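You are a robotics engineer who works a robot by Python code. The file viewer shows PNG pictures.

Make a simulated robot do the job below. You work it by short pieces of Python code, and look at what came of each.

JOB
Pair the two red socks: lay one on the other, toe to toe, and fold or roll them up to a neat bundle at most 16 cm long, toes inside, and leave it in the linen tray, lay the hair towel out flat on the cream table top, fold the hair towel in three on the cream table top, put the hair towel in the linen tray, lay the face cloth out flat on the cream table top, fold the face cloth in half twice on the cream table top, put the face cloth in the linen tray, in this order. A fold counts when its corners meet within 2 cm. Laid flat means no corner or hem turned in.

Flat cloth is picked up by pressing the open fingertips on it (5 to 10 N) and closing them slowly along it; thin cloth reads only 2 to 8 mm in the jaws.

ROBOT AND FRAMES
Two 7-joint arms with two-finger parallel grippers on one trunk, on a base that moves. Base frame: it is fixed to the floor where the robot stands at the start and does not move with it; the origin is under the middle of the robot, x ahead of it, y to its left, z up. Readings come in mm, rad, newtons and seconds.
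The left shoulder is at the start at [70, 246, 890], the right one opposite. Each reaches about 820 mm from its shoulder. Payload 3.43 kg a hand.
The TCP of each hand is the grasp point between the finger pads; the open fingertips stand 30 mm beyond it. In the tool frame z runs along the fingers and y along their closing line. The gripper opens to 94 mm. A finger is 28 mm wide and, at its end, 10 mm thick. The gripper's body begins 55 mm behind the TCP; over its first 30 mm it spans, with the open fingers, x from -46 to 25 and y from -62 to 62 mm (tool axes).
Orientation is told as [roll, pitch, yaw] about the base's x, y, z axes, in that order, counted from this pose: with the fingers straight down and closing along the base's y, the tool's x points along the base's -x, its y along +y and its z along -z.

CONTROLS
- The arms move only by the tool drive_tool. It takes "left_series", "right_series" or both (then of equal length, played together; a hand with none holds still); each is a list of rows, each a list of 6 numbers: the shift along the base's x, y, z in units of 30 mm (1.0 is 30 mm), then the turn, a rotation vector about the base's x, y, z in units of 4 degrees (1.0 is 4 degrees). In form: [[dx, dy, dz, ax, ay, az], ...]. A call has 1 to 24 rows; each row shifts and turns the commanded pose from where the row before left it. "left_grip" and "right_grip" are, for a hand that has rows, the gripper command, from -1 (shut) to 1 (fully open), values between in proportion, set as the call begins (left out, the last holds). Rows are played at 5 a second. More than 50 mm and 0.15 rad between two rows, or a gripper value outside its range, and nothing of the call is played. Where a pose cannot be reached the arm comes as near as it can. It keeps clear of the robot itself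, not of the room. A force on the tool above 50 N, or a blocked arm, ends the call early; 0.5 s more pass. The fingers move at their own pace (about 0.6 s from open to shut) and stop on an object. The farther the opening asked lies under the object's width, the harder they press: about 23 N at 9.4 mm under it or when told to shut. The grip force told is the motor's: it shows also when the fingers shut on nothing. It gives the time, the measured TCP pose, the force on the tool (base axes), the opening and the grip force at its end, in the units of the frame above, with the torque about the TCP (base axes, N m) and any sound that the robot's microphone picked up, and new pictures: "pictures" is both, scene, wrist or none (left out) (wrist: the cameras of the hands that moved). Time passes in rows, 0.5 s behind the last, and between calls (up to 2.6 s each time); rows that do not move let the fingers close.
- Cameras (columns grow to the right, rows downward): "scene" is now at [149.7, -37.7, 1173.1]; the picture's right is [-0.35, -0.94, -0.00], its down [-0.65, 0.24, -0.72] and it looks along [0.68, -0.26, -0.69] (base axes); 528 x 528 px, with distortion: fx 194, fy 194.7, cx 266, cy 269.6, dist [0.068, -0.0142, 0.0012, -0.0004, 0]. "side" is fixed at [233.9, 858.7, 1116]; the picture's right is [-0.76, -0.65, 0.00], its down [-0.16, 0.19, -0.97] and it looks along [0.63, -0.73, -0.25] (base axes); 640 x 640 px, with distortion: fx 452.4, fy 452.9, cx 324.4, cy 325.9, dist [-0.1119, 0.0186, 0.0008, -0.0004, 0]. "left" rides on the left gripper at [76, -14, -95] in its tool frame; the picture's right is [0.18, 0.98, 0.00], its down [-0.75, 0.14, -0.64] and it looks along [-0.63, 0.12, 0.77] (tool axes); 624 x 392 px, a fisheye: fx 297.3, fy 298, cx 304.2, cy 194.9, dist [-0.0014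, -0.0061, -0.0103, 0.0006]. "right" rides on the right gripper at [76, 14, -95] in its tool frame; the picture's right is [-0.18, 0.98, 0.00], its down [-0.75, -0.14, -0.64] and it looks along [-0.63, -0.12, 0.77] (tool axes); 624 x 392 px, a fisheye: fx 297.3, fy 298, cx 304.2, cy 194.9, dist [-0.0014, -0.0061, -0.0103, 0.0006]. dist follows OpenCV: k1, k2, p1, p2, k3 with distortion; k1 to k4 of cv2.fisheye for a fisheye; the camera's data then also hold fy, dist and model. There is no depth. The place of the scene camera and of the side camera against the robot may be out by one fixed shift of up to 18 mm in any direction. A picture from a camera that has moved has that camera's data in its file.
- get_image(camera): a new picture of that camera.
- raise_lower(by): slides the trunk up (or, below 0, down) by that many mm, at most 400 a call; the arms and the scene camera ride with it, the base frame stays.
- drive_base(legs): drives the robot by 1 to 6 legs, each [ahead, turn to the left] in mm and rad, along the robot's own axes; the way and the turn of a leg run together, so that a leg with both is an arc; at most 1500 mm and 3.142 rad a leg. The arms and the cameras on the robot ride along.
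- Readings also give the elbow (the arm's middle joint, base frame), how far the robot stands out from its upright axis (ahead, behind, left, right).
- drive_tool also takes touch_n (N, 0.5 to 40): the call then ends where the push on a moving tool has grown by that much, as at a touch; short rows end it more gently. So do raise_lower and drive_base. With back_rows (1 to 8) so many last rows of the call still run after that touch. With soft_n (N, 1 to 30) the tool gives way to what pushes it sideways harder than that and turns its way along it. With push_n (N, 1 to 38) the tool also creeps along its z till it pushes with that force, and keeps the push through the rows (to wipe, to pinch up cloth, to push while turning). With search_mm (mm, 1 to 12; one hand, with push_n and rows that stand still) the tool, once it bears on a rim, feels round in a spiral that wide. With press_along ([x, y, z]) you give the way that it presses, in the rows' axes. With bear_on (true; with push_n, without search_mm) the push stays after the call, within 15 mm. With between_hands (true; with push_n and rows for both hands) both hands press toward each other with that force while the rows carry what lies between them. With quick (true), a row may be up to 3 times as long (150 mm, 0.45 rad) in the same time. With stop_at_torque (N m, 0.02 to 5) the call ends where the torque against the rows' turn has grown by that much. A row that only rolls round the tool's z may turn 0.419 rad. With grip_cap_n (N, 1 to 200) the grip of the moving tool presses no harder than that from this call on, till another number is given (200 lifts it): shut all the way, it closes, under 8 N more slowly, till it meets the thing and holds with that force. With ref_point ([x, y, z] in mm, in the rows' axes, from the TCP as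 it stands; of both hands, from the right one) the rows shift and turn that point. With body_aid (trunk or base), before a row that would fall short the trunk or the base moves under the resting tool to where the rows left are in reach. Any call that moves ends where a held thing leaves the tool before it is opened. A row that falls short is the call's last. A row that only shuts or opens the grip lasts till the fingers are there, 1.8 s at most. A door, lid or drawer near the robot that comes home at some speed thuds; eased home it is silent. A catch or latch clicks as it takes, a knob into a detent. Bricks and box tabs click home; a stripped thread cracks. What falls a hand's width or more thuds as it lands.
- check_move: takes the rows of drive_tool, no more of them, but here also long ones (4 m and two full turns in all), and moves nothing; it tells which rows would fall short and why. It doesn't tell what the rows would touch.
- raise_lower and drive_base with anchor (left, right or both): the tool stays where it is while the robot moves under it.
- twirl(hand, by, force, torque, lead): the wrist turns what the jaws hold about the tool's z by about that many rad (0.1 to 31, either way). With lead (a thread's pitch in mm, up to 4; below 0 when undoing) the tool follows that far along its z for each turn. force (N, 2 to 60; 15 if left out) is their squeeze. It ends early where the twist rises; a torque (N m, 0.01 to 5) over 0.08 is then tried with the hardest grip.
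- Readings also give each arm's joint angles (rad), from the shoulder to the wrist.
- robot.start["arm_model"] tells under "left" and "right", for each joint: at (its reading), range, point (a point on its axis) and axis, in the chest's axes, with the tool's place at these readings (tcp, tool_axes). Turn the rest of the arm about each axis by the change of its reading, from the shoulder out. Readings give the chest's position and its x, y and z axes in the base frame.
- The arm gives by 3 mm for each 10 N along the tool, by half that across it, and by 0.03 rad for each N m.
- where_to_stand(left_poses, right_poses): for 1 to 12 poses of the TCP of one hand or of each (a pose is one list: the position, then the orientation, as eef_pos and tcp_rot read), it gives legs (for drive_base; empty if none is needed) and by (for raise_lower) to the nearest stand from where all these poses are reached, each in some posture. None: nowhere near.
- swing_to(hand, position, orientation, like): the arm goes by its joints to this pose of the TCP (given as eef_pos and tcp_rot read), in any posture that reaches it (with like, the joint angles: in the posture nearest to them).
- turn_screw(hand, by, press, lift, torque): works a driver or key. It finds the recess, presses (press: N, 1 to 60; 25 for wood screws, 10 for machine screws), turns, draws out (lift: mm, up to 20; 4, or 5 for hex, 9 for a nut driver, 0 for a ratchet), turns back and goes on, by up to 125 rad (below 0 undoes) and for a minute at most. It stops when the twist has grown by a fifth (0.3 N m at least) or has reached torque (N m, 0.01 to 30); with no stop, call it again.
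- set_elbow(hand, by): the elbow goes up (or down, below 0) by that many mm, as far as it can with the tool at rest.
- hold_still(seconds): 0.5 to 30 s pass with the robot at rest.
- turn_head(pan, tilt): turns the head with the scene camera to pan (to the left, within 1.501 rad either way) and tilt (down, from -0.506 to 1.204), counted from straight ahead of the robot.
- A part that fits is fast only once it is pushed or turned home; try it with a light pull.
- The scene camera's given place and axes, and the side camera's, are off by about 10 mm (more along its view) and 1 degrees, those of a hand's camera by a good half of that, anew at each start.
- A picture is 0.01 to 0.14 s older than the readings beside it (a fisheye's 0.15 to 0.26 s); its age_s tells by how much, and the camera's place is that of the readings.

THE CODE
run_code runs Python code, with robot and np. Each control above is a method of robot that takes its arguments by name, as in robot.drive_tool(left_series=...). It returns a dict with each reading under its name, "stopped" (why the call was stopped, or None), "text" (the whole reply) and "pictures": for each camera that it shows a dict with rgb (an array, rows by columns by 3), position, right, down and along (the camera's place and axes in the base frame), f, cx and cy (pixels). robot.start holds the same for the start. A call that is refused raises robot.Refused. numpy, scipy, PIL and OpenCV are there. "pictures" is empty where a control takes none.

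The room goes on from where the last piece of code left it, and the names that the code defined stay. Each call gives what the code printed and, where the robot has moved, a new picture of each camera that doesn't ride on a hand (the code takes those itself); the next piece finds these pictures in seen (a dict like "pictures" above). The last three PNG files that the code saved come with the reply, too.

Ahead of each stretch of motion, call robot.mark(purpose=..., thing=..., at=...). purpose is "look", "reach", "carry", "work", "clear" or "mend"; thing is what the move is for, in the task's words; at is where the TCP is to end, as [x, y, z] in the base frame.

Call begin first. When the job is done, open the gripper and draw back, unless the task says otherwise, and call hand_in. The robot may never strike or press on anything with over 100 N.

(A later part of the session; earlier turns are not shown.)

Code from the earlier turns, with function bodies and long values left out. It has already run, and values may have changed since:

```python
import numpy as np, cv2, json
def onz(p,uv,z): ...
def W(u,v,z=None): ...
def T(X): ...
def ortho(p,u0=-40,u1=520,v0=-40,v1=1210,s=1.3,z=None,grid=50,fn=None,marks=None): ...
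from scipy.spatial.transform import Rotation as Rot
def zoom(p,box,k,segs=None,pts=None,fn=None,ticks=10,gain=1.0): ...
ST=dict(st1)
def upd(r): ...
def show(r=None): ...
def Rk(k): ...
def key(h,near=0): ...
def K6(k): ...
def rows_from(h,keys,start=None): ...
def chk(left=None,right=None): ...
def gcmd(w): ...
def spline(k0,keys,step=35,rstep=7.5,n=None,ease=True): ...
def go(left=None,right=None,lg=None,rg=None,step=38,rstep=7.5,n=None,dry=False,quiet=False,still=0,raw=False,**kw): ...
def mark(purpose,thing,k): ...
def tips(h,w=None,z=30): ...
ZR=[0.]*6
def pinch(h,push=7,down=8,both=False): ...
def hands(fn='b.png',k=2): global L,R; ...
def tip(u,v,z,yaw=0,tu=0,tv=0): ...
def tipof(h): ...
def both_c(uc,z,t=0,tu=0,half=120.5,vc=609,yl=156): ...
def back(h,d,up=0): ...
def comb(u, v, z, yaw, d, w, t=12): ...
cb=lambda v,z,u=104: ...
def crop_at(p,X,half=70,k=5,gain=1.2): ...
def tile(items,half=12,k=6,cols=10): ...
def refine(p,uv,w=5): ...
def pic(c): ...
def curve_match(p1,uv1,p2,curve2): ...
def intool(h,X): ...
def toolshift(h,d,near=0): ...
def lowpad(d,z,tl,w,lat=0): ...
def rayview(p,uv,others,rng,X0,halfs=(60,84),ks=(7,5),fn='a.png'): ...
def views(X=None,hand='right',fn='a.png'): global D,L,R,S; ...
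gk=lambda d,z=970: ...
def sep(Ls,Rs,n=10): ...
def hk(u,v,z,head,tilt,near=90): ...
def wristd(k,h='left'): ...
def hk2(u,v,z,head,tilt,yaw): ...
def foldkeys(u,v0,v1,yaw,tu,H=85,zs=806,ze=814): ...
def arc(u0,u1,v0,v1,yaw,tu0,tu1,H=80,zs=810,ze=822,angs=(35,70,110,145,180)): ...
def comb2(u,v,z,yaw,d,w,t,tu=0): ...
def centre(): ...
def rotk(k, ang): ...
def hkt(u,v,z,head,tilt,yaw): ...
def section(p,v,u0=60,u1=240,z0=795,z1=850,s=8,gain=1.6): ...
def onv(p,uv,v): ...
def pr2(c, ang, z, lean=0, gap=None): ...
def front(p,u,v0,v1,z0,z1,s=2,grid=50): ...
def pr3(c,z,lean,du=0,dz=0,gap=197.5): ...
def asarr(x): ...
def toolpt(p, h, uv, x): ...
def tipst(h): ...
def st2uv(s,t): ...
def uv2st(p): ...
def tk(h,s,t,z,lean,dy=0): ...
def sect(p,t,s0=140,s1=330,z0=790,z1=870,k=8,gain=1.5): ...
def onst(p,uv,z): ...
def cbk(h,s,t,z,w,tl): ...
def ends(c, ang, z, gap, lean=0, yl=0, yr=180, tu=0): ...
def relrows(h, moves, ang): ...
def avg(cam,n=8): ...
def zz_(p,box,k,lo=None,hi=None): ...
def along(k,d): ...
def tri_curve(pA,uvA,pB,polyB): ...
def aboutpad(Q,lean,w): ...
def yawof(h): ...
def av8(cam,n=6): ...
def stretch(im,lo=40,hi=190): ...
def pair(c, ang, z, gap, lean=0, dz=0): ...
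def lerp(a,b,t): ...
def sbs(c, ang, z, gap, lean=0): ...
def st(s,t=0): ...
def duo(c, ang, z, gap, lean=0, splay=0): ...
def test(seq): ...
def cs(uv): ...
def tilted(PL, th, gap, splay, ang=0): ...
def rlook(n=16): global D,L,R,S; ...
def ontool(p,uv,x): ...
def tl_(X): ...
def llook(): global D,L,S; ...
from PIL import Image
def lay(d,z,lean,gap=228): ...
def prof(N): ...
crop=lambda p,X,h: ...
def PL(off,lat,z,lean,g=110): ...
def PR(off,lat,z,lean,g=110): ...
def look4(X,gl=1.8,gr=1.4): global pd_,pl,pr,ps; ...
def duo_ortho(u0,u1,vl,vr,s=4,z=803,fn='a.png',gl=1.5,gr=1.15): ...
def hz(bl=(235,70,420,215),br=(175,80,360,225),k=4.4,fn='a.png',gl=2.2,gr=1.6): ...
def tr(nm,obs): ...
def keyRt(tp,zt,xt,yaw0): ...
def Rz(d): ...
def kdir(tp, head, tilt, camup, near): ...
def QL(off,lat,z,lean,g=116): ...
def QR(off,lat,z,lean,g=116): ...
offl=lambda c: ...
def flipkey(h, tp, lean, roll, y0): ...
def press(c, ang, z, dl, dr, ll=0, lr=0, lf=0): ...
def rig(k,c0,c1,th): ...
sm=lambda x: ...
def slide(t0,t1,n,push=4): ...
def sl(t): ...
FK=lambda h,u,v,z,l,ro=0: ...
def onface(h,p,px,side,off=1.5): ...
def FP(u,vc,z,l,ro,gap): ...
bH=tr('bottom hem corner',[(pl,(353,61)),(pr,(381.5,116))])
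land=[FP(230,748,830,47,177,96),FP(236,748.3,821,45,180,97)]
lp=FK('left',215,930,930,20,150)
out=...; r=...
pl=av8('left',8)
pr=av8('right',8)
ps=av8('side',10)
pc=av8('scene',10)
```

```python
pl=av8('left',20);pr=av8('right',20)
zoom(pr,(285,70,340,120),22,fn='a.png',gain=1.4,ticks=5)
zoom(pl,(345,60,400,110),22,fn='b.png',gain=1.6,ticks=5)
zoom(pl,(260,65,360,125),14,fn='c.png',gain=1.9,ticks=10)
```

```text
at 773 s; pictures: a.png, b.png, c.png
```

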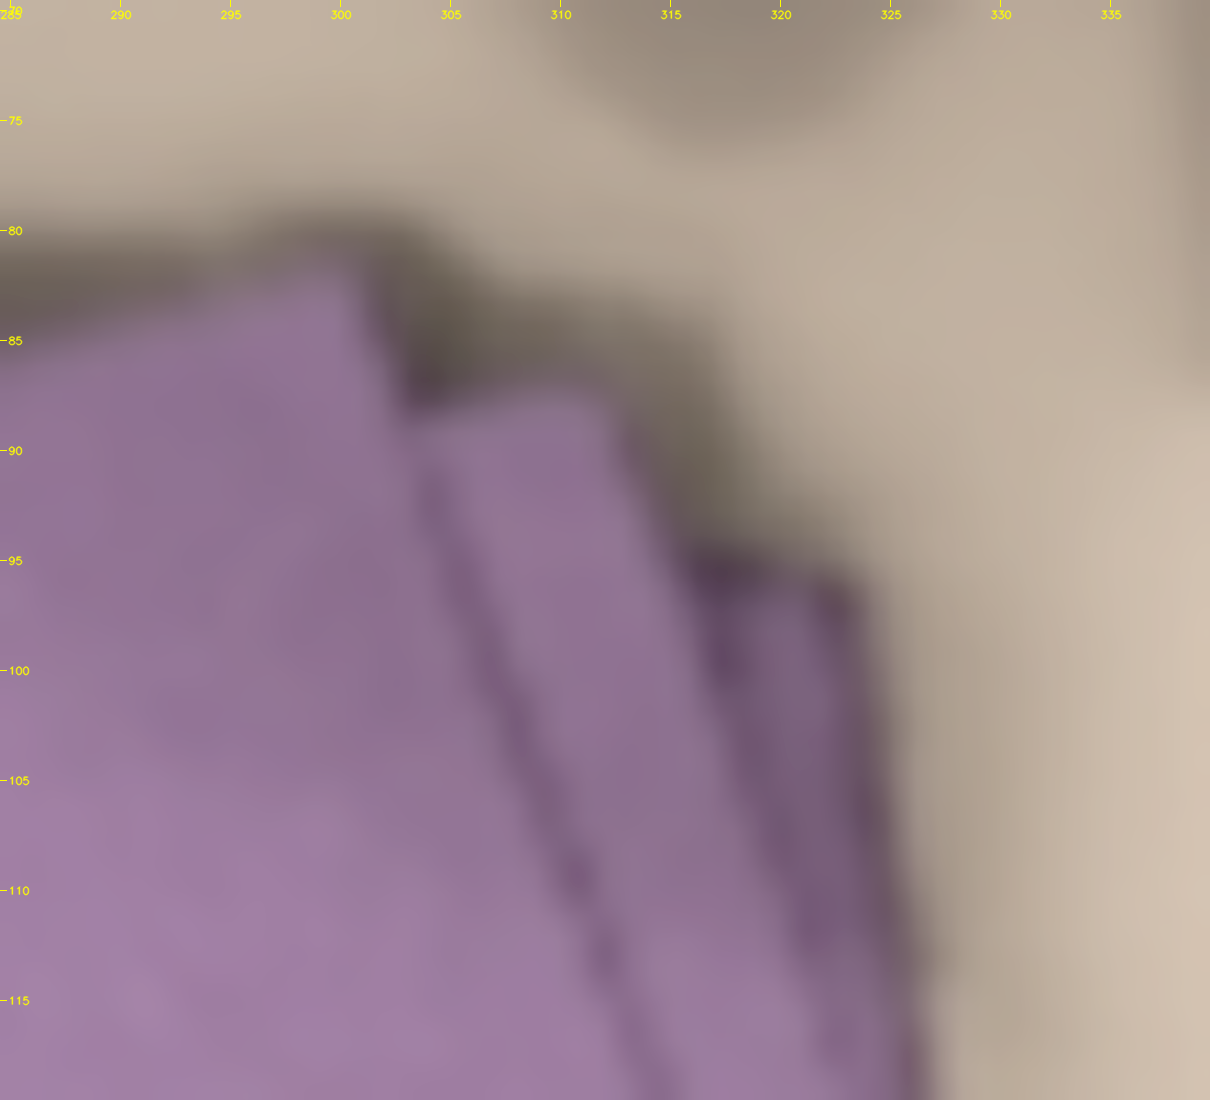

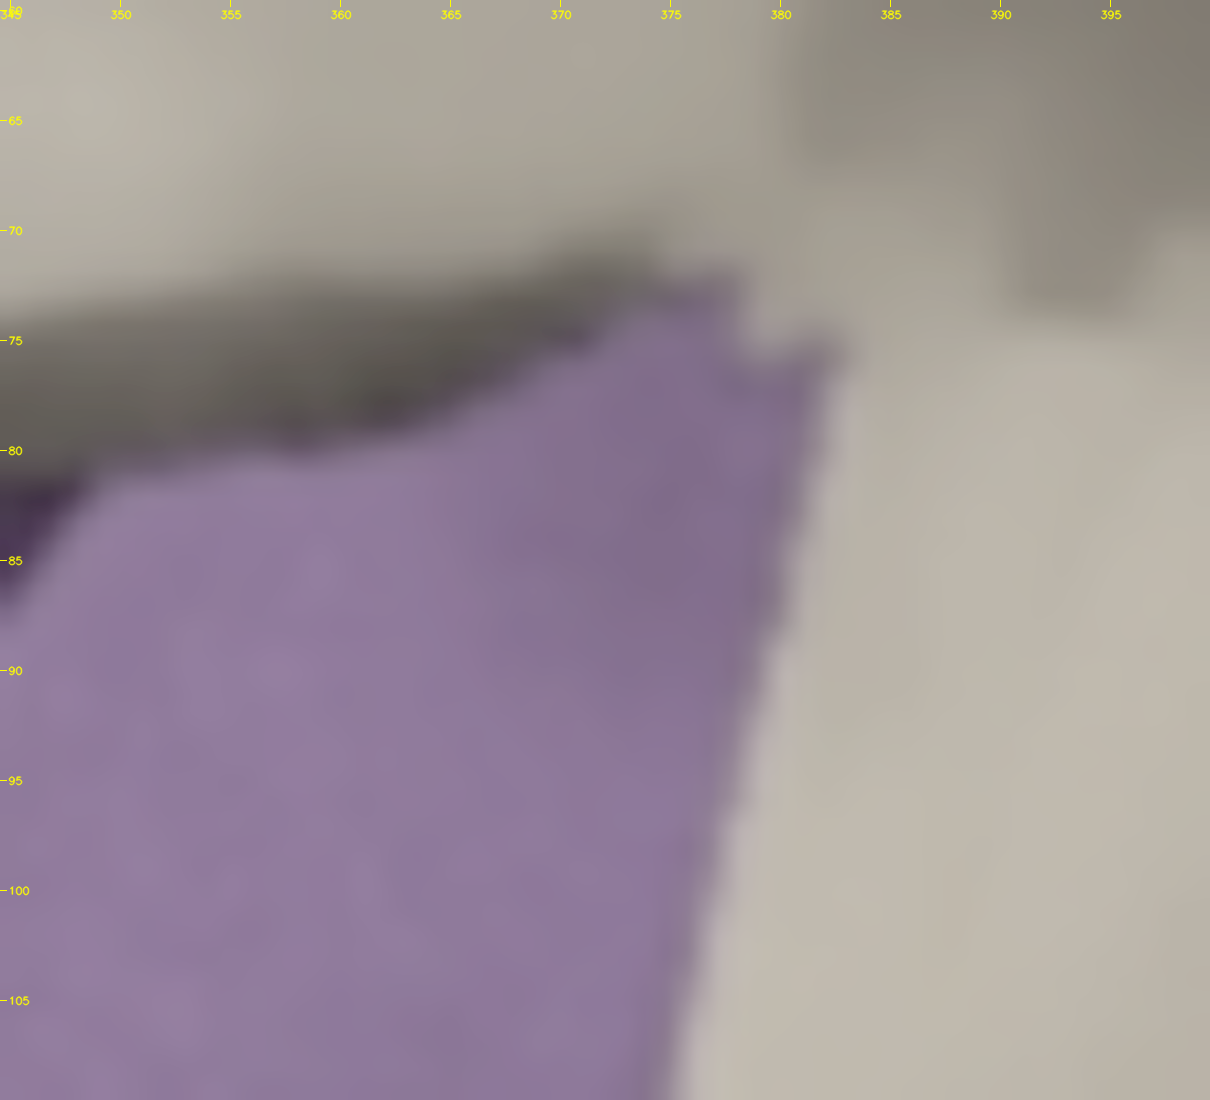

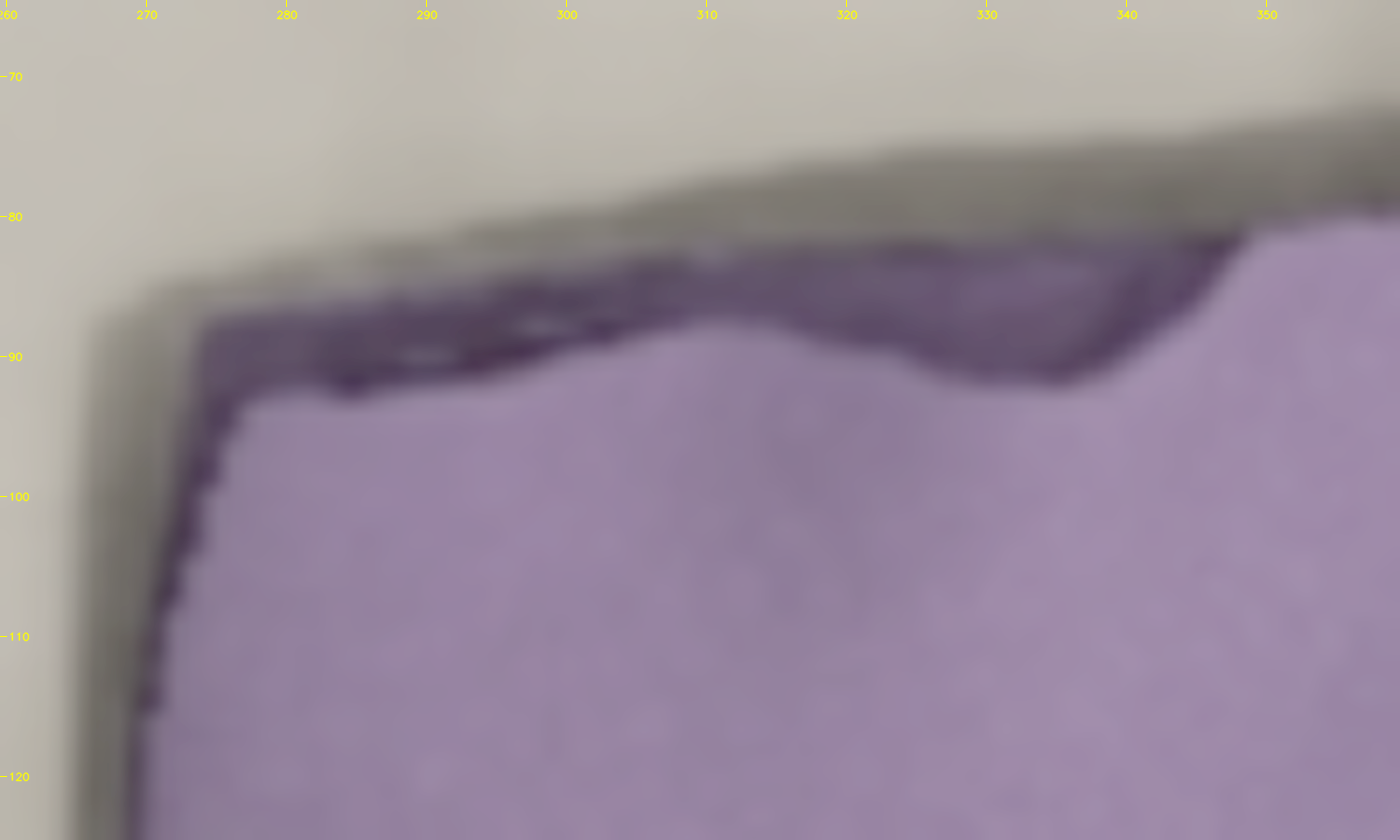

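```python
c1_=tr('top',[(pr,(301,80.8)),(pl,(378,71.8))]);c2_=tr('2nd',[(pr,(312,86.7)),(pl,(383,74.6))])
c3_=np.ravel(T(onz(pr,(323.7,95.5),802)));print('bottom',c3_.round(1),bH.round(1))
print(np.linalg.norm((c1_-c3_)[:2]).round(1),np.linalg.norm(c1_-c3_).round(1),np.linalg.norm((c2_-c3_)[:2]).round(1))
tr('fold end top',[(pl,(277,93.5)),(pr,(210,88))]);tr('fold end bottom',[(pl,(274,87.5)),(pr,(215,83))])
tr('hump',[(pl,(334,92)),(pr,(227,94))])
print(np.ravel(T(onz(pr,(343,222),808))).round(1))
```

```text
top [251.3 691.9 804.8] [0.1 0.1]
2nd [248.2 682.1 805.5] [0.4 0.2]
bottom [240.9 676.6 802. ] [241.2 676.8 801.6]
18.5 18.7 9.2
fold end top [240.2 815.  807.4] [0.6 0.5]
fold end bottom [242.6 813.5 801.3] [0.1 0.1]
hump [241.  768.1 818.1] [0.2 0.2]
[130.8 671.9 808. ]
at 773 s; pictures: none, as the robot has not moved
```

```python
upd(robot.hold_still(seconds=1.0))
Ls=[FK('left',229,803,845,38,180),FK('left',227,790,826,36,180)];Rs=[FK('right',230,700,845,38,180),FK('right',229,719,826,36,180)]
r=go(left=Ls,right=Rs,dry=True,step=16,rstep=5)
if 'every row' in r['text']:
    mark('work','face cloth',FK('right',224,708,814,36,180))
    r=go(left=Ls,right=Rs,step=16,rstep=5,quiet=True)
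    dn=[[0,0,-0.1,0,0,0]]*5
    r=upd(robot.drive_tool(left_series=dn,right_series=dn,touch_n=1.5));show(r)
    dv=(W(-4.5,-10,0)-W(0,0,0))/30
    rowsR=[ZR]*3+[list(np.r_[dv*f,0,0,0]) for f in (0.25,0.4,0.35)]+[ZR]
    r=upd(robot.drive_tool(left_series=[ZR]*7,right_series=rowsR,push_n=3.5,press_along=[0,0,-1],bear_on=True));show(r)
pl=av8('left',8);pr=av8('right',8);ps=av8('side',10)
hands('h.png')
zoom(ps,crop(ps,W(170,745,820),50),11,fn='c.png',gain=1.7)
hz((220,60,420,210),(200,60,400,210),k=4,gl=2.0,gr=1.6)
```

```text
7 rows: every row is in reach
L uvz [226.9 809.6 839. ] yaw,tilt,dir [179.9  35.8 -90. ] w 14.3 gf 0.0 F [0.9, -0.2, 1.2] q [ 1.8   0.25  0.34  1.28  0.53 -0.88  2.83] elb [  10.  953. 1246.]
R uvz [230.6 702.6 838.8] yaw,tilt,dir [-179.8   36.    90.3] w 13.8 gf 0.0 F [-0.4, -1.0, 1.4] q [1.08 0.46 1.61 1.42 1.25 0.9  0.78] elb [  82.  306. 1084.]
stopped: stopped in row 5 (right hand): the force on the tool changed by as much as was asked; the commanded pose now lies on the row's line, as far along as the tool got clock 777.5
left joints allow a turn about the tool's z of: [6.283, -0.349]
right joints allow a turn about the tool's z of: [2.618, -3.84]
stops so far: 1, the hardest at 90 N
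stopped in row 5 (right hand): the force on the tool changed by as much as was asked; the commanded pose now lies on the row's line, as far along as the tool got
L uvz [227.1 810.6 836. ] yaw,tilt,dir [179.9  36.  -89.8] w 13.5 gf 0.1 F [0.2, -1.0, 3.8] q [ 1.79  0.25  0.34  1.27  0.53 -0.88  2.82] elb [   8.  956. 1246.]
R uvz [226.  693.7 836.5] yaw,tilt,dir [-179.9   36.2   89.9] w 13.6 gf 0.0 F [2.2, -0.1, 3.4] q [1.08 0.49 1.6  1.46 1.24 0.88 0.79] elb [  84.  290. 1081.]
stopped: None clock 779.2
left joints allow a turn about the tool's z of: [6.283, -0.349]
right joints allow a turn about the tool's z of: [2.618, -3.84]
stops so far: 1, the hardest at 90 N
at 779 s; pictures: scene, side, h.png, c.png, a.png
```

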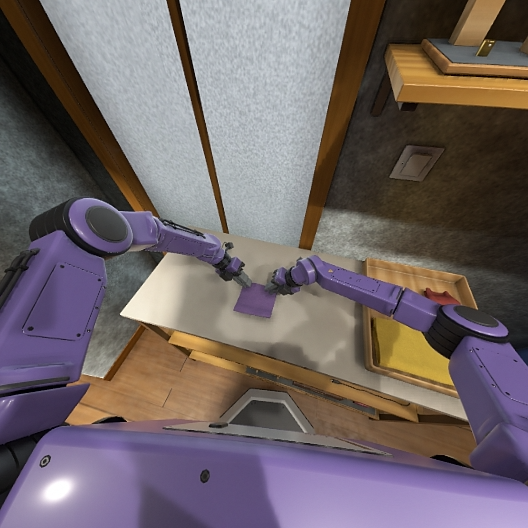

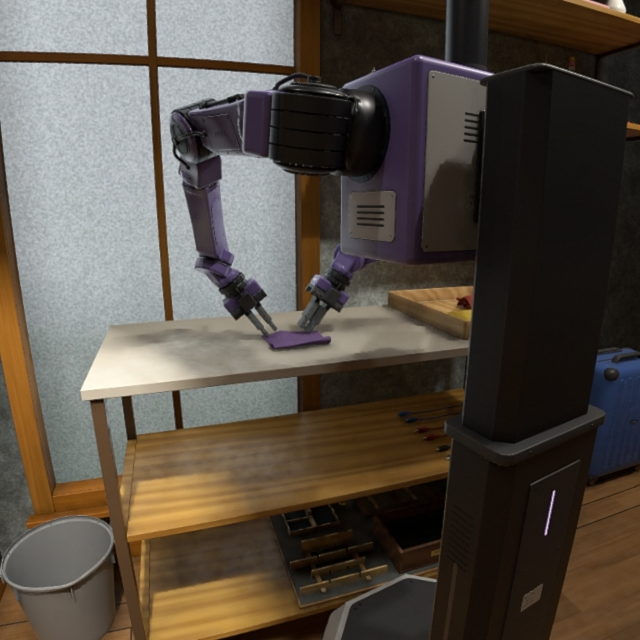

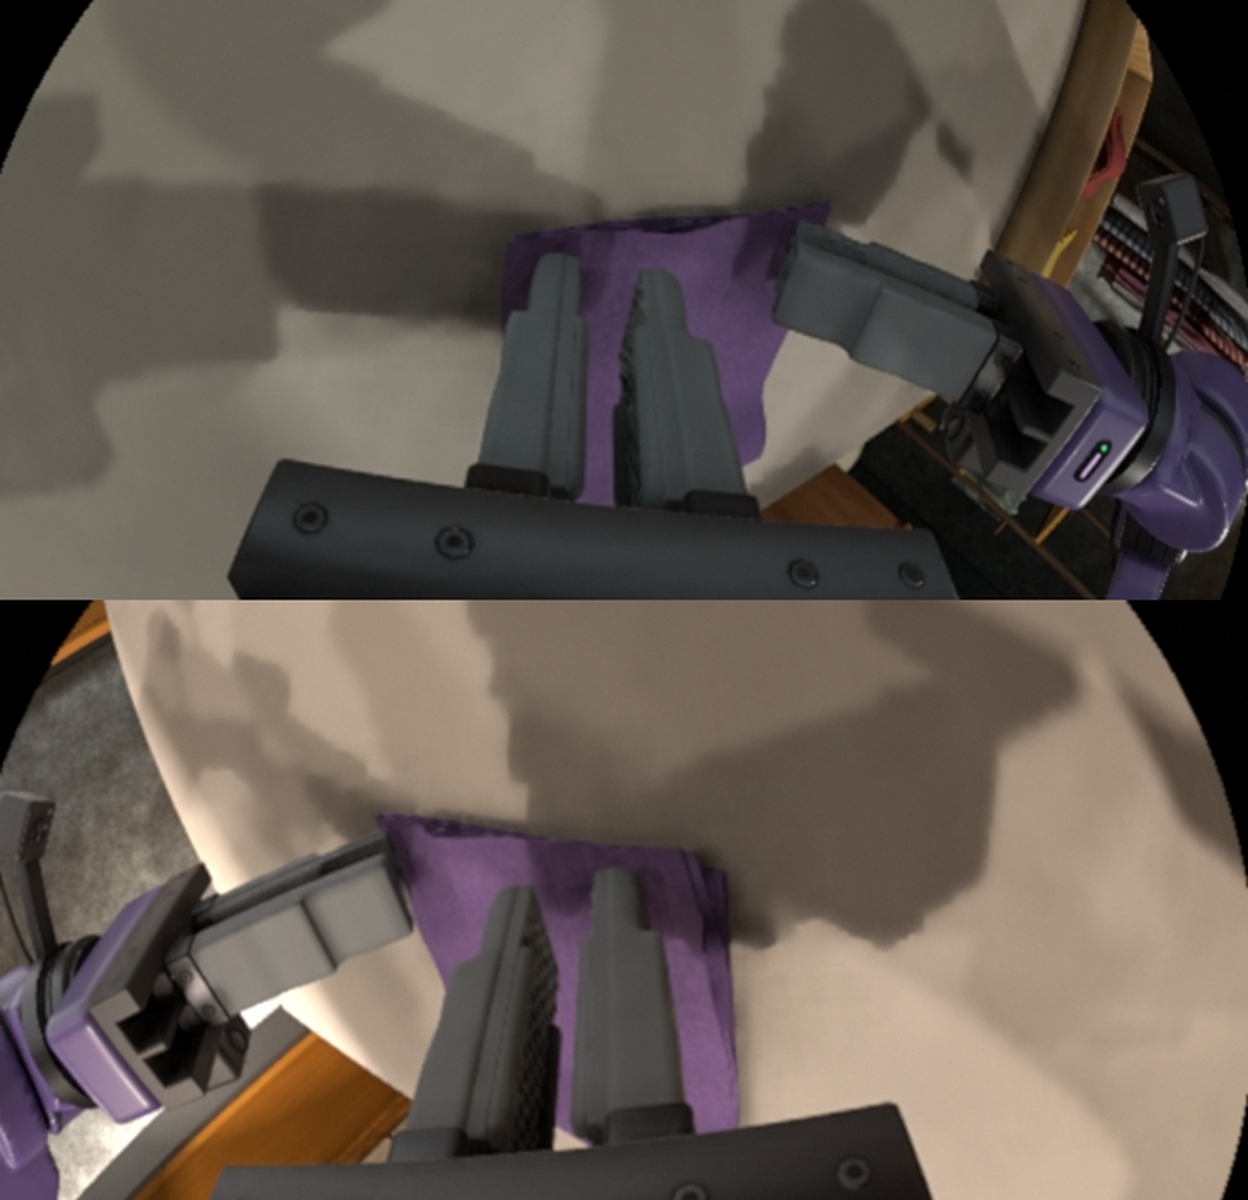

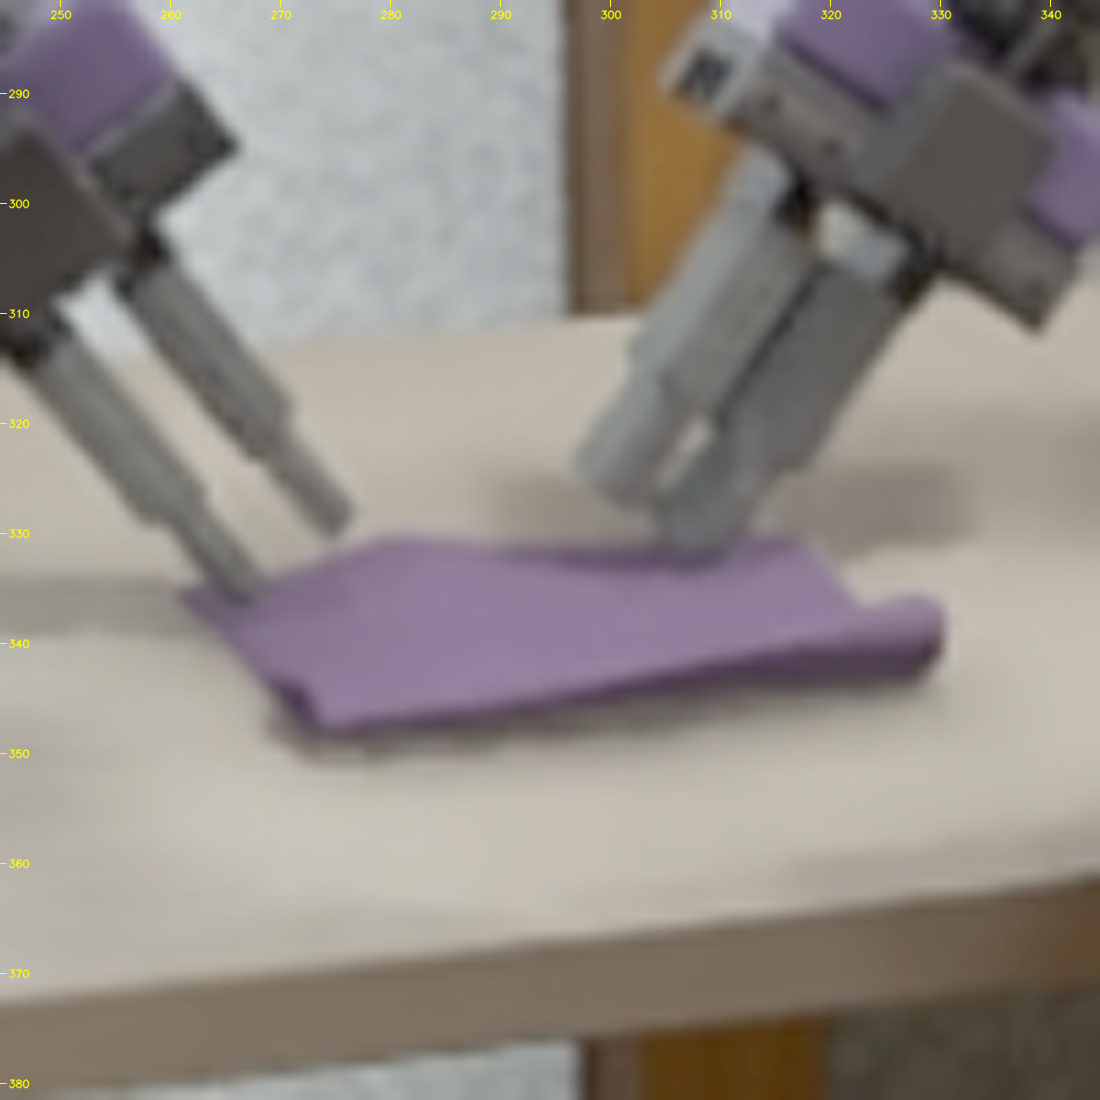

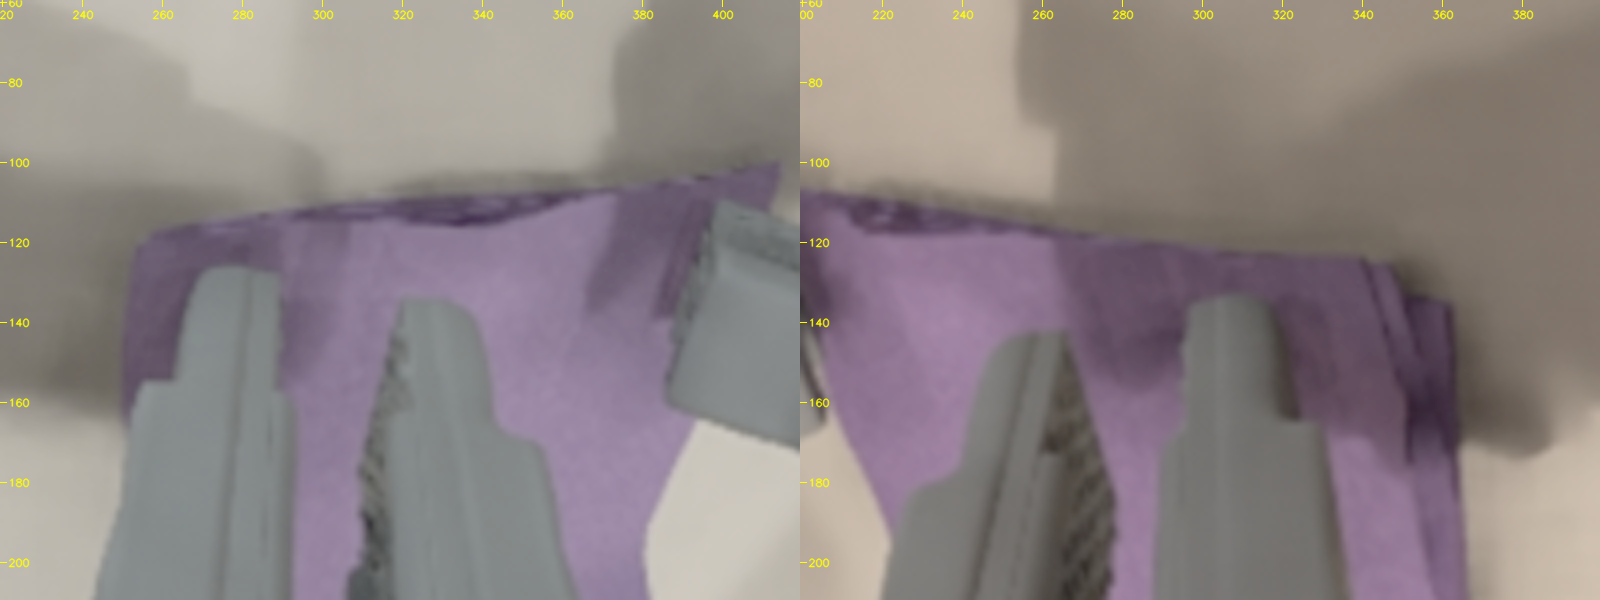

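```python
for nm,px,z in (('top',(340,124),807),('2nd',(348,125.5),805.5),('bottom',(362.5,135.5),802)): print(nm,np.ravel(T(onz(pr,px,z))).round(1))
HB=np.radians(10.2);eb=np.array([np.cos(HB),np.sin(HB),0,0,0,0])
for b,vg,lean in ((150,600,70),(200,600,60),(200,680,60),(250,680,60),(250,745,60),(300,745,60),(200,520,60),(250,600,60)):
    fk=lambda u,z,l:tip(u,vg,z,270,l,0)+b*eb
    R_=[tip(200,700,860,180,0,20),tip(140,(vg+700)/2,860,230),tip(49,vg,850,270),fk(-110,850,35),fk(-60,810,lean),fk(-8,800,lean),fk(10,880,45),fk(40,945,20)]
    L_=[FK('left',225,830,880,30,180)]+[FK('left',200,930,930,20,150)]*(len(R_)-1)
    r=robot.check_move(left_series=rows_from('left',L_),right_series=rows_from('right',R_));print(b,vg,lean,r['text'][:200])
```

```text
top [248.  681.2 807. ]
2nd [247.  678.4 805.5]
bottom [241.2 673.9 802. ]
150 600 70 every row is in reach
200 600 60 every row is in reach
200 680 60 every row is in reach
250 680 60 every row is in reach
250 745 60 every row is in reach
300 745 60 every row is in reach
200 520 60 every row is in reach
250 600 60 every row is in reach
at 779 s; pictures: scene, side
```

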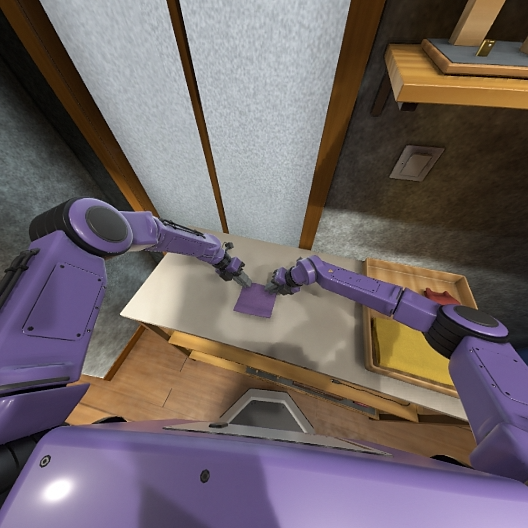

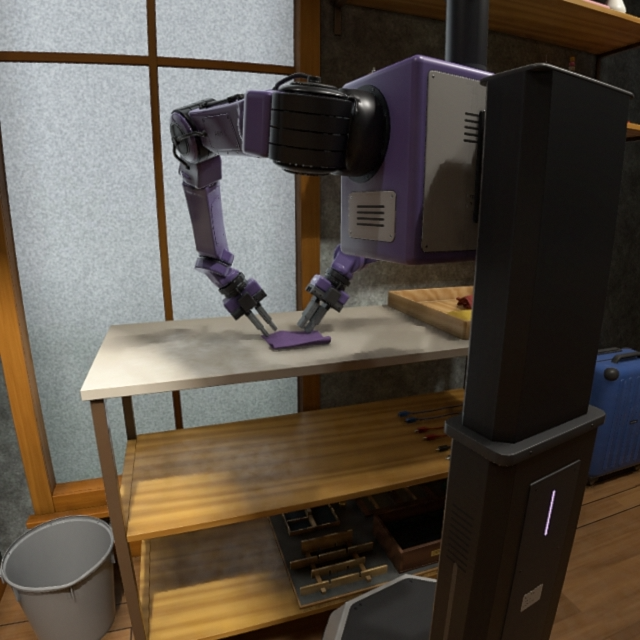

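```python
res=[]
for b in (100,130,160):
  for vg,lean in ((600,60),(600,75),(660,60),(660,75)):
    fk=lambda u,z,l,v=None:tip(u,vg if v is None else v,z,270,l,0)+b*eb
    R_=[tip(190,720,850,180,0,10),tip(172,733,806,180),tip(125,(vg+733)/2,806,240),tip(49,vg,806,270),tip(45,vg,850,270,3,0),fk(-70,850,35),fk(-50,810,lean),fk(-8,800,lean),fk(20,880,45),fk(80,945,25),fk(250,960,25,430),fk(412,935,25,264),fk(350,865,30,264),fk(293,818,35,264)]
    L_=[FK('left',225,830,880,30,180)]+[FK('left',200,930,930,20,150)]*(len(R_)-1)
    r=robot.check_move(left_series=rows_from('left',L_),right_series=rows_from('right',R_));print(b,vg,lean,r['text'][:190])
```

```text
100 600 60 every row is in reach
100 600 75 right hand would fall short: row 7 (row 7: the arm would meet the robot's body; short by 11.0 mm and 0.14 rad; another posture of the arm reaches the last pose; with body_aid the robot looks
100 660 60 every row is in reach
100 660 75 right hand would fall short: row 7 (row 7: the arm would meet the robot's body; short by 11.0 mm and 0.14 rad; another posture of the arm reaches the last pose; with body_aid the robot looks
130 600 60 every row is in reach
130 600 75 every row is in reach
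130 660 60 every row is in reach
130 660 75 every row is in reach
160 600 60 right hand would fall short: row 12 (row 12: the arm is stretched; short by 35.0 mm and 0.0 rad; another posture of the arm reaches the last pose; with body_aid the robot looks for a place f
160 600 75 right hand would fall short: row 12 (row 12: the arm is stretched; short by 34.0 mm and 0.0 rad; another posture of the arm reaches the last pose; with body_aid the robot looks for a place f
160 660 60 right hand would fall short: row 12 (row 12: the arm is stretched; short by 36.0 mm and 0.0 rad; another posture of the arm reaches the last pose; with body_aid the robot looks for a place f
160 660 75 right hand would fall short: row 12 (row 12: the arm is stretched; short by 34.0 mm and 0.0 rad; another posture of the arm reaches the last pose; with body_aid the robot looks for a place f
at 779 s; pictures: scene, side
```

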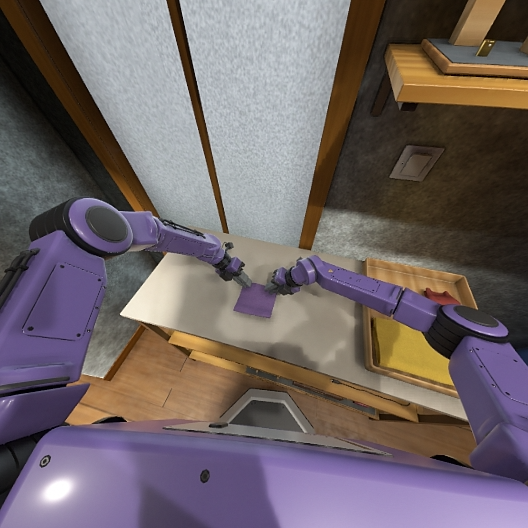

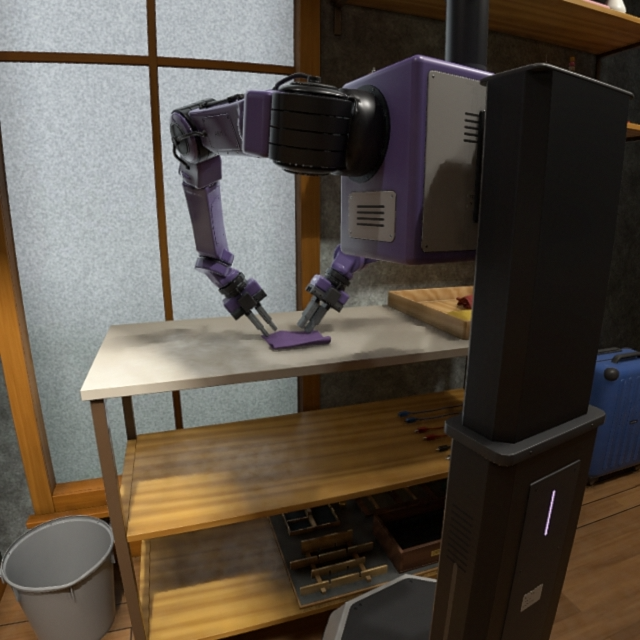

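```python
La=[FK('left',227,795,828,36,180),FK('left',222,828,868,32,178)];Ra=[FK('right',225,709,828,35,180),tip(205,712,862,180,0,18)]
Lb=[FK('left',200,885,915,24,165),FK('left',170,945,945,15,140)];Rb=[tip(182,728,862,180,0,5),tip(176,733,846,180,0,0)]
print(test(list(zip(La+Lb,Ra+Rb))))
mark('clear','face cloth',Lb[-1])
r=go(left=La,right=Ra,step=18,rstep=6,quiet=True)
if r['stopped'] is None:
    r=go(left=Lb,right=Rb,lg=70,rg=70,step=28,rstep=7.5)
    upd(robot.hold_still(seconds=1.5))
pl=av8('left',8);pr=av8('right',12);ps=av8('side',10)
hands('h.png')
ortho(pr,90,270,650,840,6,805,fn='a.png',grid=20)
```

```text
every row is in reach
L uvz [170.1 953.8 973.1] yaw,tilt,dir [140.3  15.3 -90. ] w 70.3 gf 0.1 F [-0.4, 0.2, -0.4] q [ 2.39  0.34  0.03  1.68  0.21 -0.92  2.33] elb [ -67.  973. 1386.]
R uvz [175.6 732.6 876.5] yaw,tilt,dir [-180.     0.2 -146.3] w 69.8 gf 0.2 F [-1.3, -0.6, -0.4] q [1.44 0.06 1.32 1.31 1.06 1.53 1.01] elb [ 110.  414. 1165.]
stopped: None clock 783.9
left joints allow a turn about the tool's z of: [6.283, -1.047]
right joints allow a turn about the tool's z of: [2.967, -4.014]
stops so far: 1, the hardest at 90 N
at 785 s; pictures: scene, side, h.png, a.png
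```

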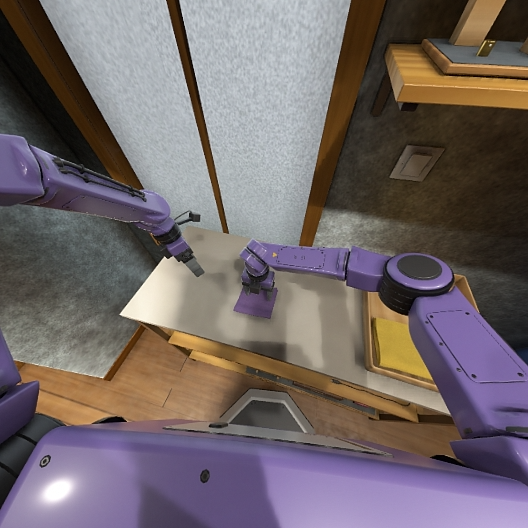

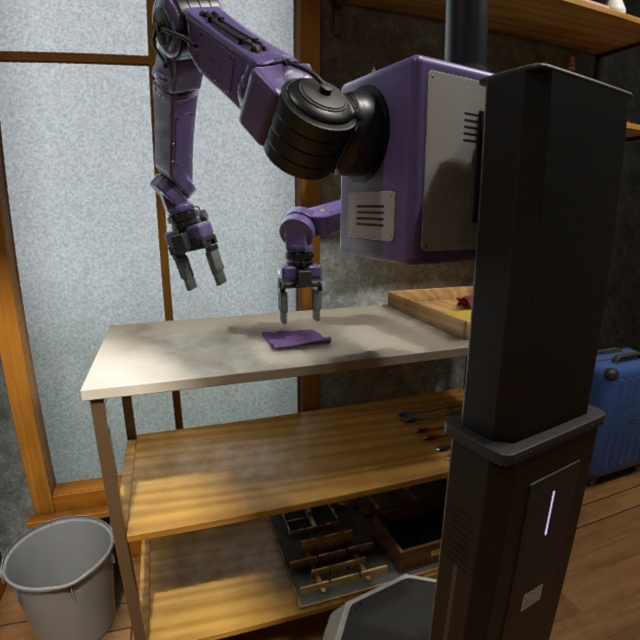

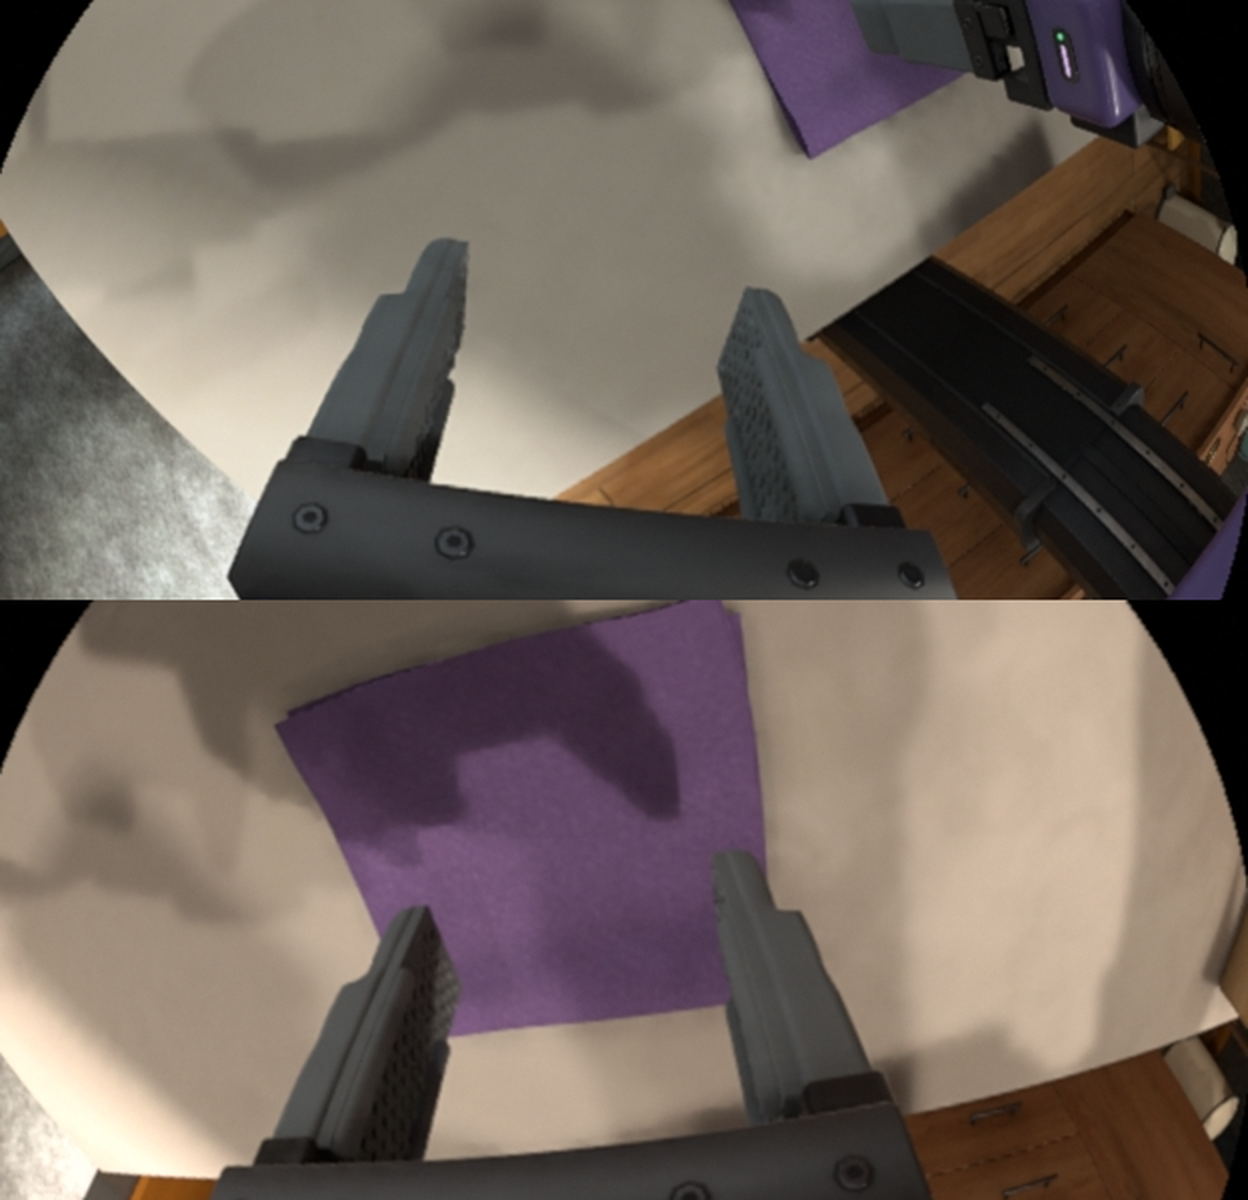

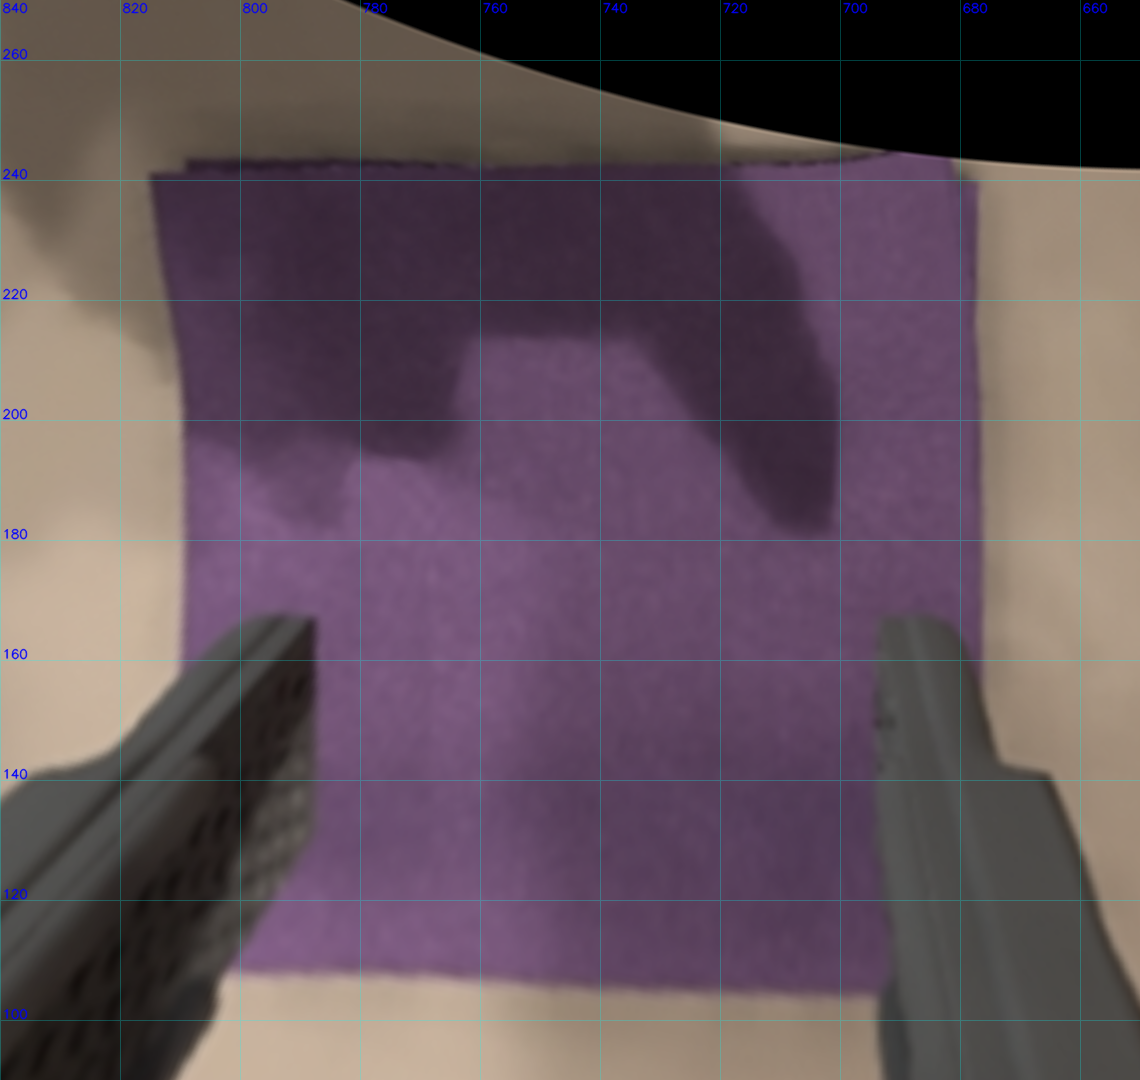

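```python
mark('reach','face cloth',tip(176,732,805,180))
r=go(right=[tip(176,732,816,180)],rg=62,step=14,quiet=True)
r=upd(robot.drive_tool(right_series=[[0,0,-0.1,0,0,0]]*5,touch_n=2.0))
r=upd(robot.drive_tool(right_series=[ZR]*2,push_n=4.5,bear_on=True));show(r)
kR0=key('right',180);cA=along(kR0,30)[:2]
def sl1(t): return rig(kR0,cA,cA+(np.array([44.5,680])-cA)*np.array([t**1.25,t]),90*t)
def slideR(t0,t1,n,push=4.5):
    ts=t0+(t1-t0)*np.array([sm(x)*0.5+0.5*x for x in np.linspace(0,1,n+1)]);ks_=[sl1(t) for t in ts];rows=[]
    for a,b in zip(ks_[:-1],ks_[1:]):
        rv=Rot.from_matrix(Rk(b)@Rk(a).T).as_rotvec();rows.append([float(x) for x in np.r_[(W(*b[:3])-W(*a[:3]))/30,np.degrees(rv)/4]])
    r=upd(robot.drive_tool(right_series=rows,push_n=push,bear_on=True));show(r);return r
tx=robot.check_move(right_series=rows_from('right',[sl1(t) for t in np.linspace(0,1,9)[1:]]))['text'];print(tx[:200])
p0=av8('right',4)
if 'every row' in tx and ST['right_wrist_force'][2]>2.5:
    mark('carry','face cloth',sl1(1))
    r=slideR(0,0.4,9)
pr=av8('right',6);ps=av8('side',8)
Image.fromarray(np.vstack([p0['rgb'][:280],pr['rgb'][:280]])).resize((1248,1120),Image.LANCZOS).save('h.png')
zoom(ps,crop(ps,W(130,710,820),50),11,fn='c.png',gain=1.7)
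```

```text
L uvz [170.3 952.6 974. ] yaw,tilt,dir [140.2  15.4 -89.9] w 70.3 gf 0.1 F [1.0, 0.2, -1.0] q [ 2.39  0.34  0.04  1.68  0.21 -0.91  2.34] elb [ -72.  972. 1392.]
R uvz [176.7 732.7 833.9] yaw,tilt,dir [179.9   0.3 -26.7] w 62.0 gf 0.2 F [-0.4, 0.0, 2.2] q [1.36 0.03 1.28 1.24 1.03 1.46 1.02] elb [ 103.  427. 1140.]
stopped: None clock 789.3
right joints allow a turn about the tool's z of: [2.793, -4.014]
stops so far: 1, the hardest at 90 N
every row is in reach
at 789 s; pictures: scene, side, h.png, c.png
```

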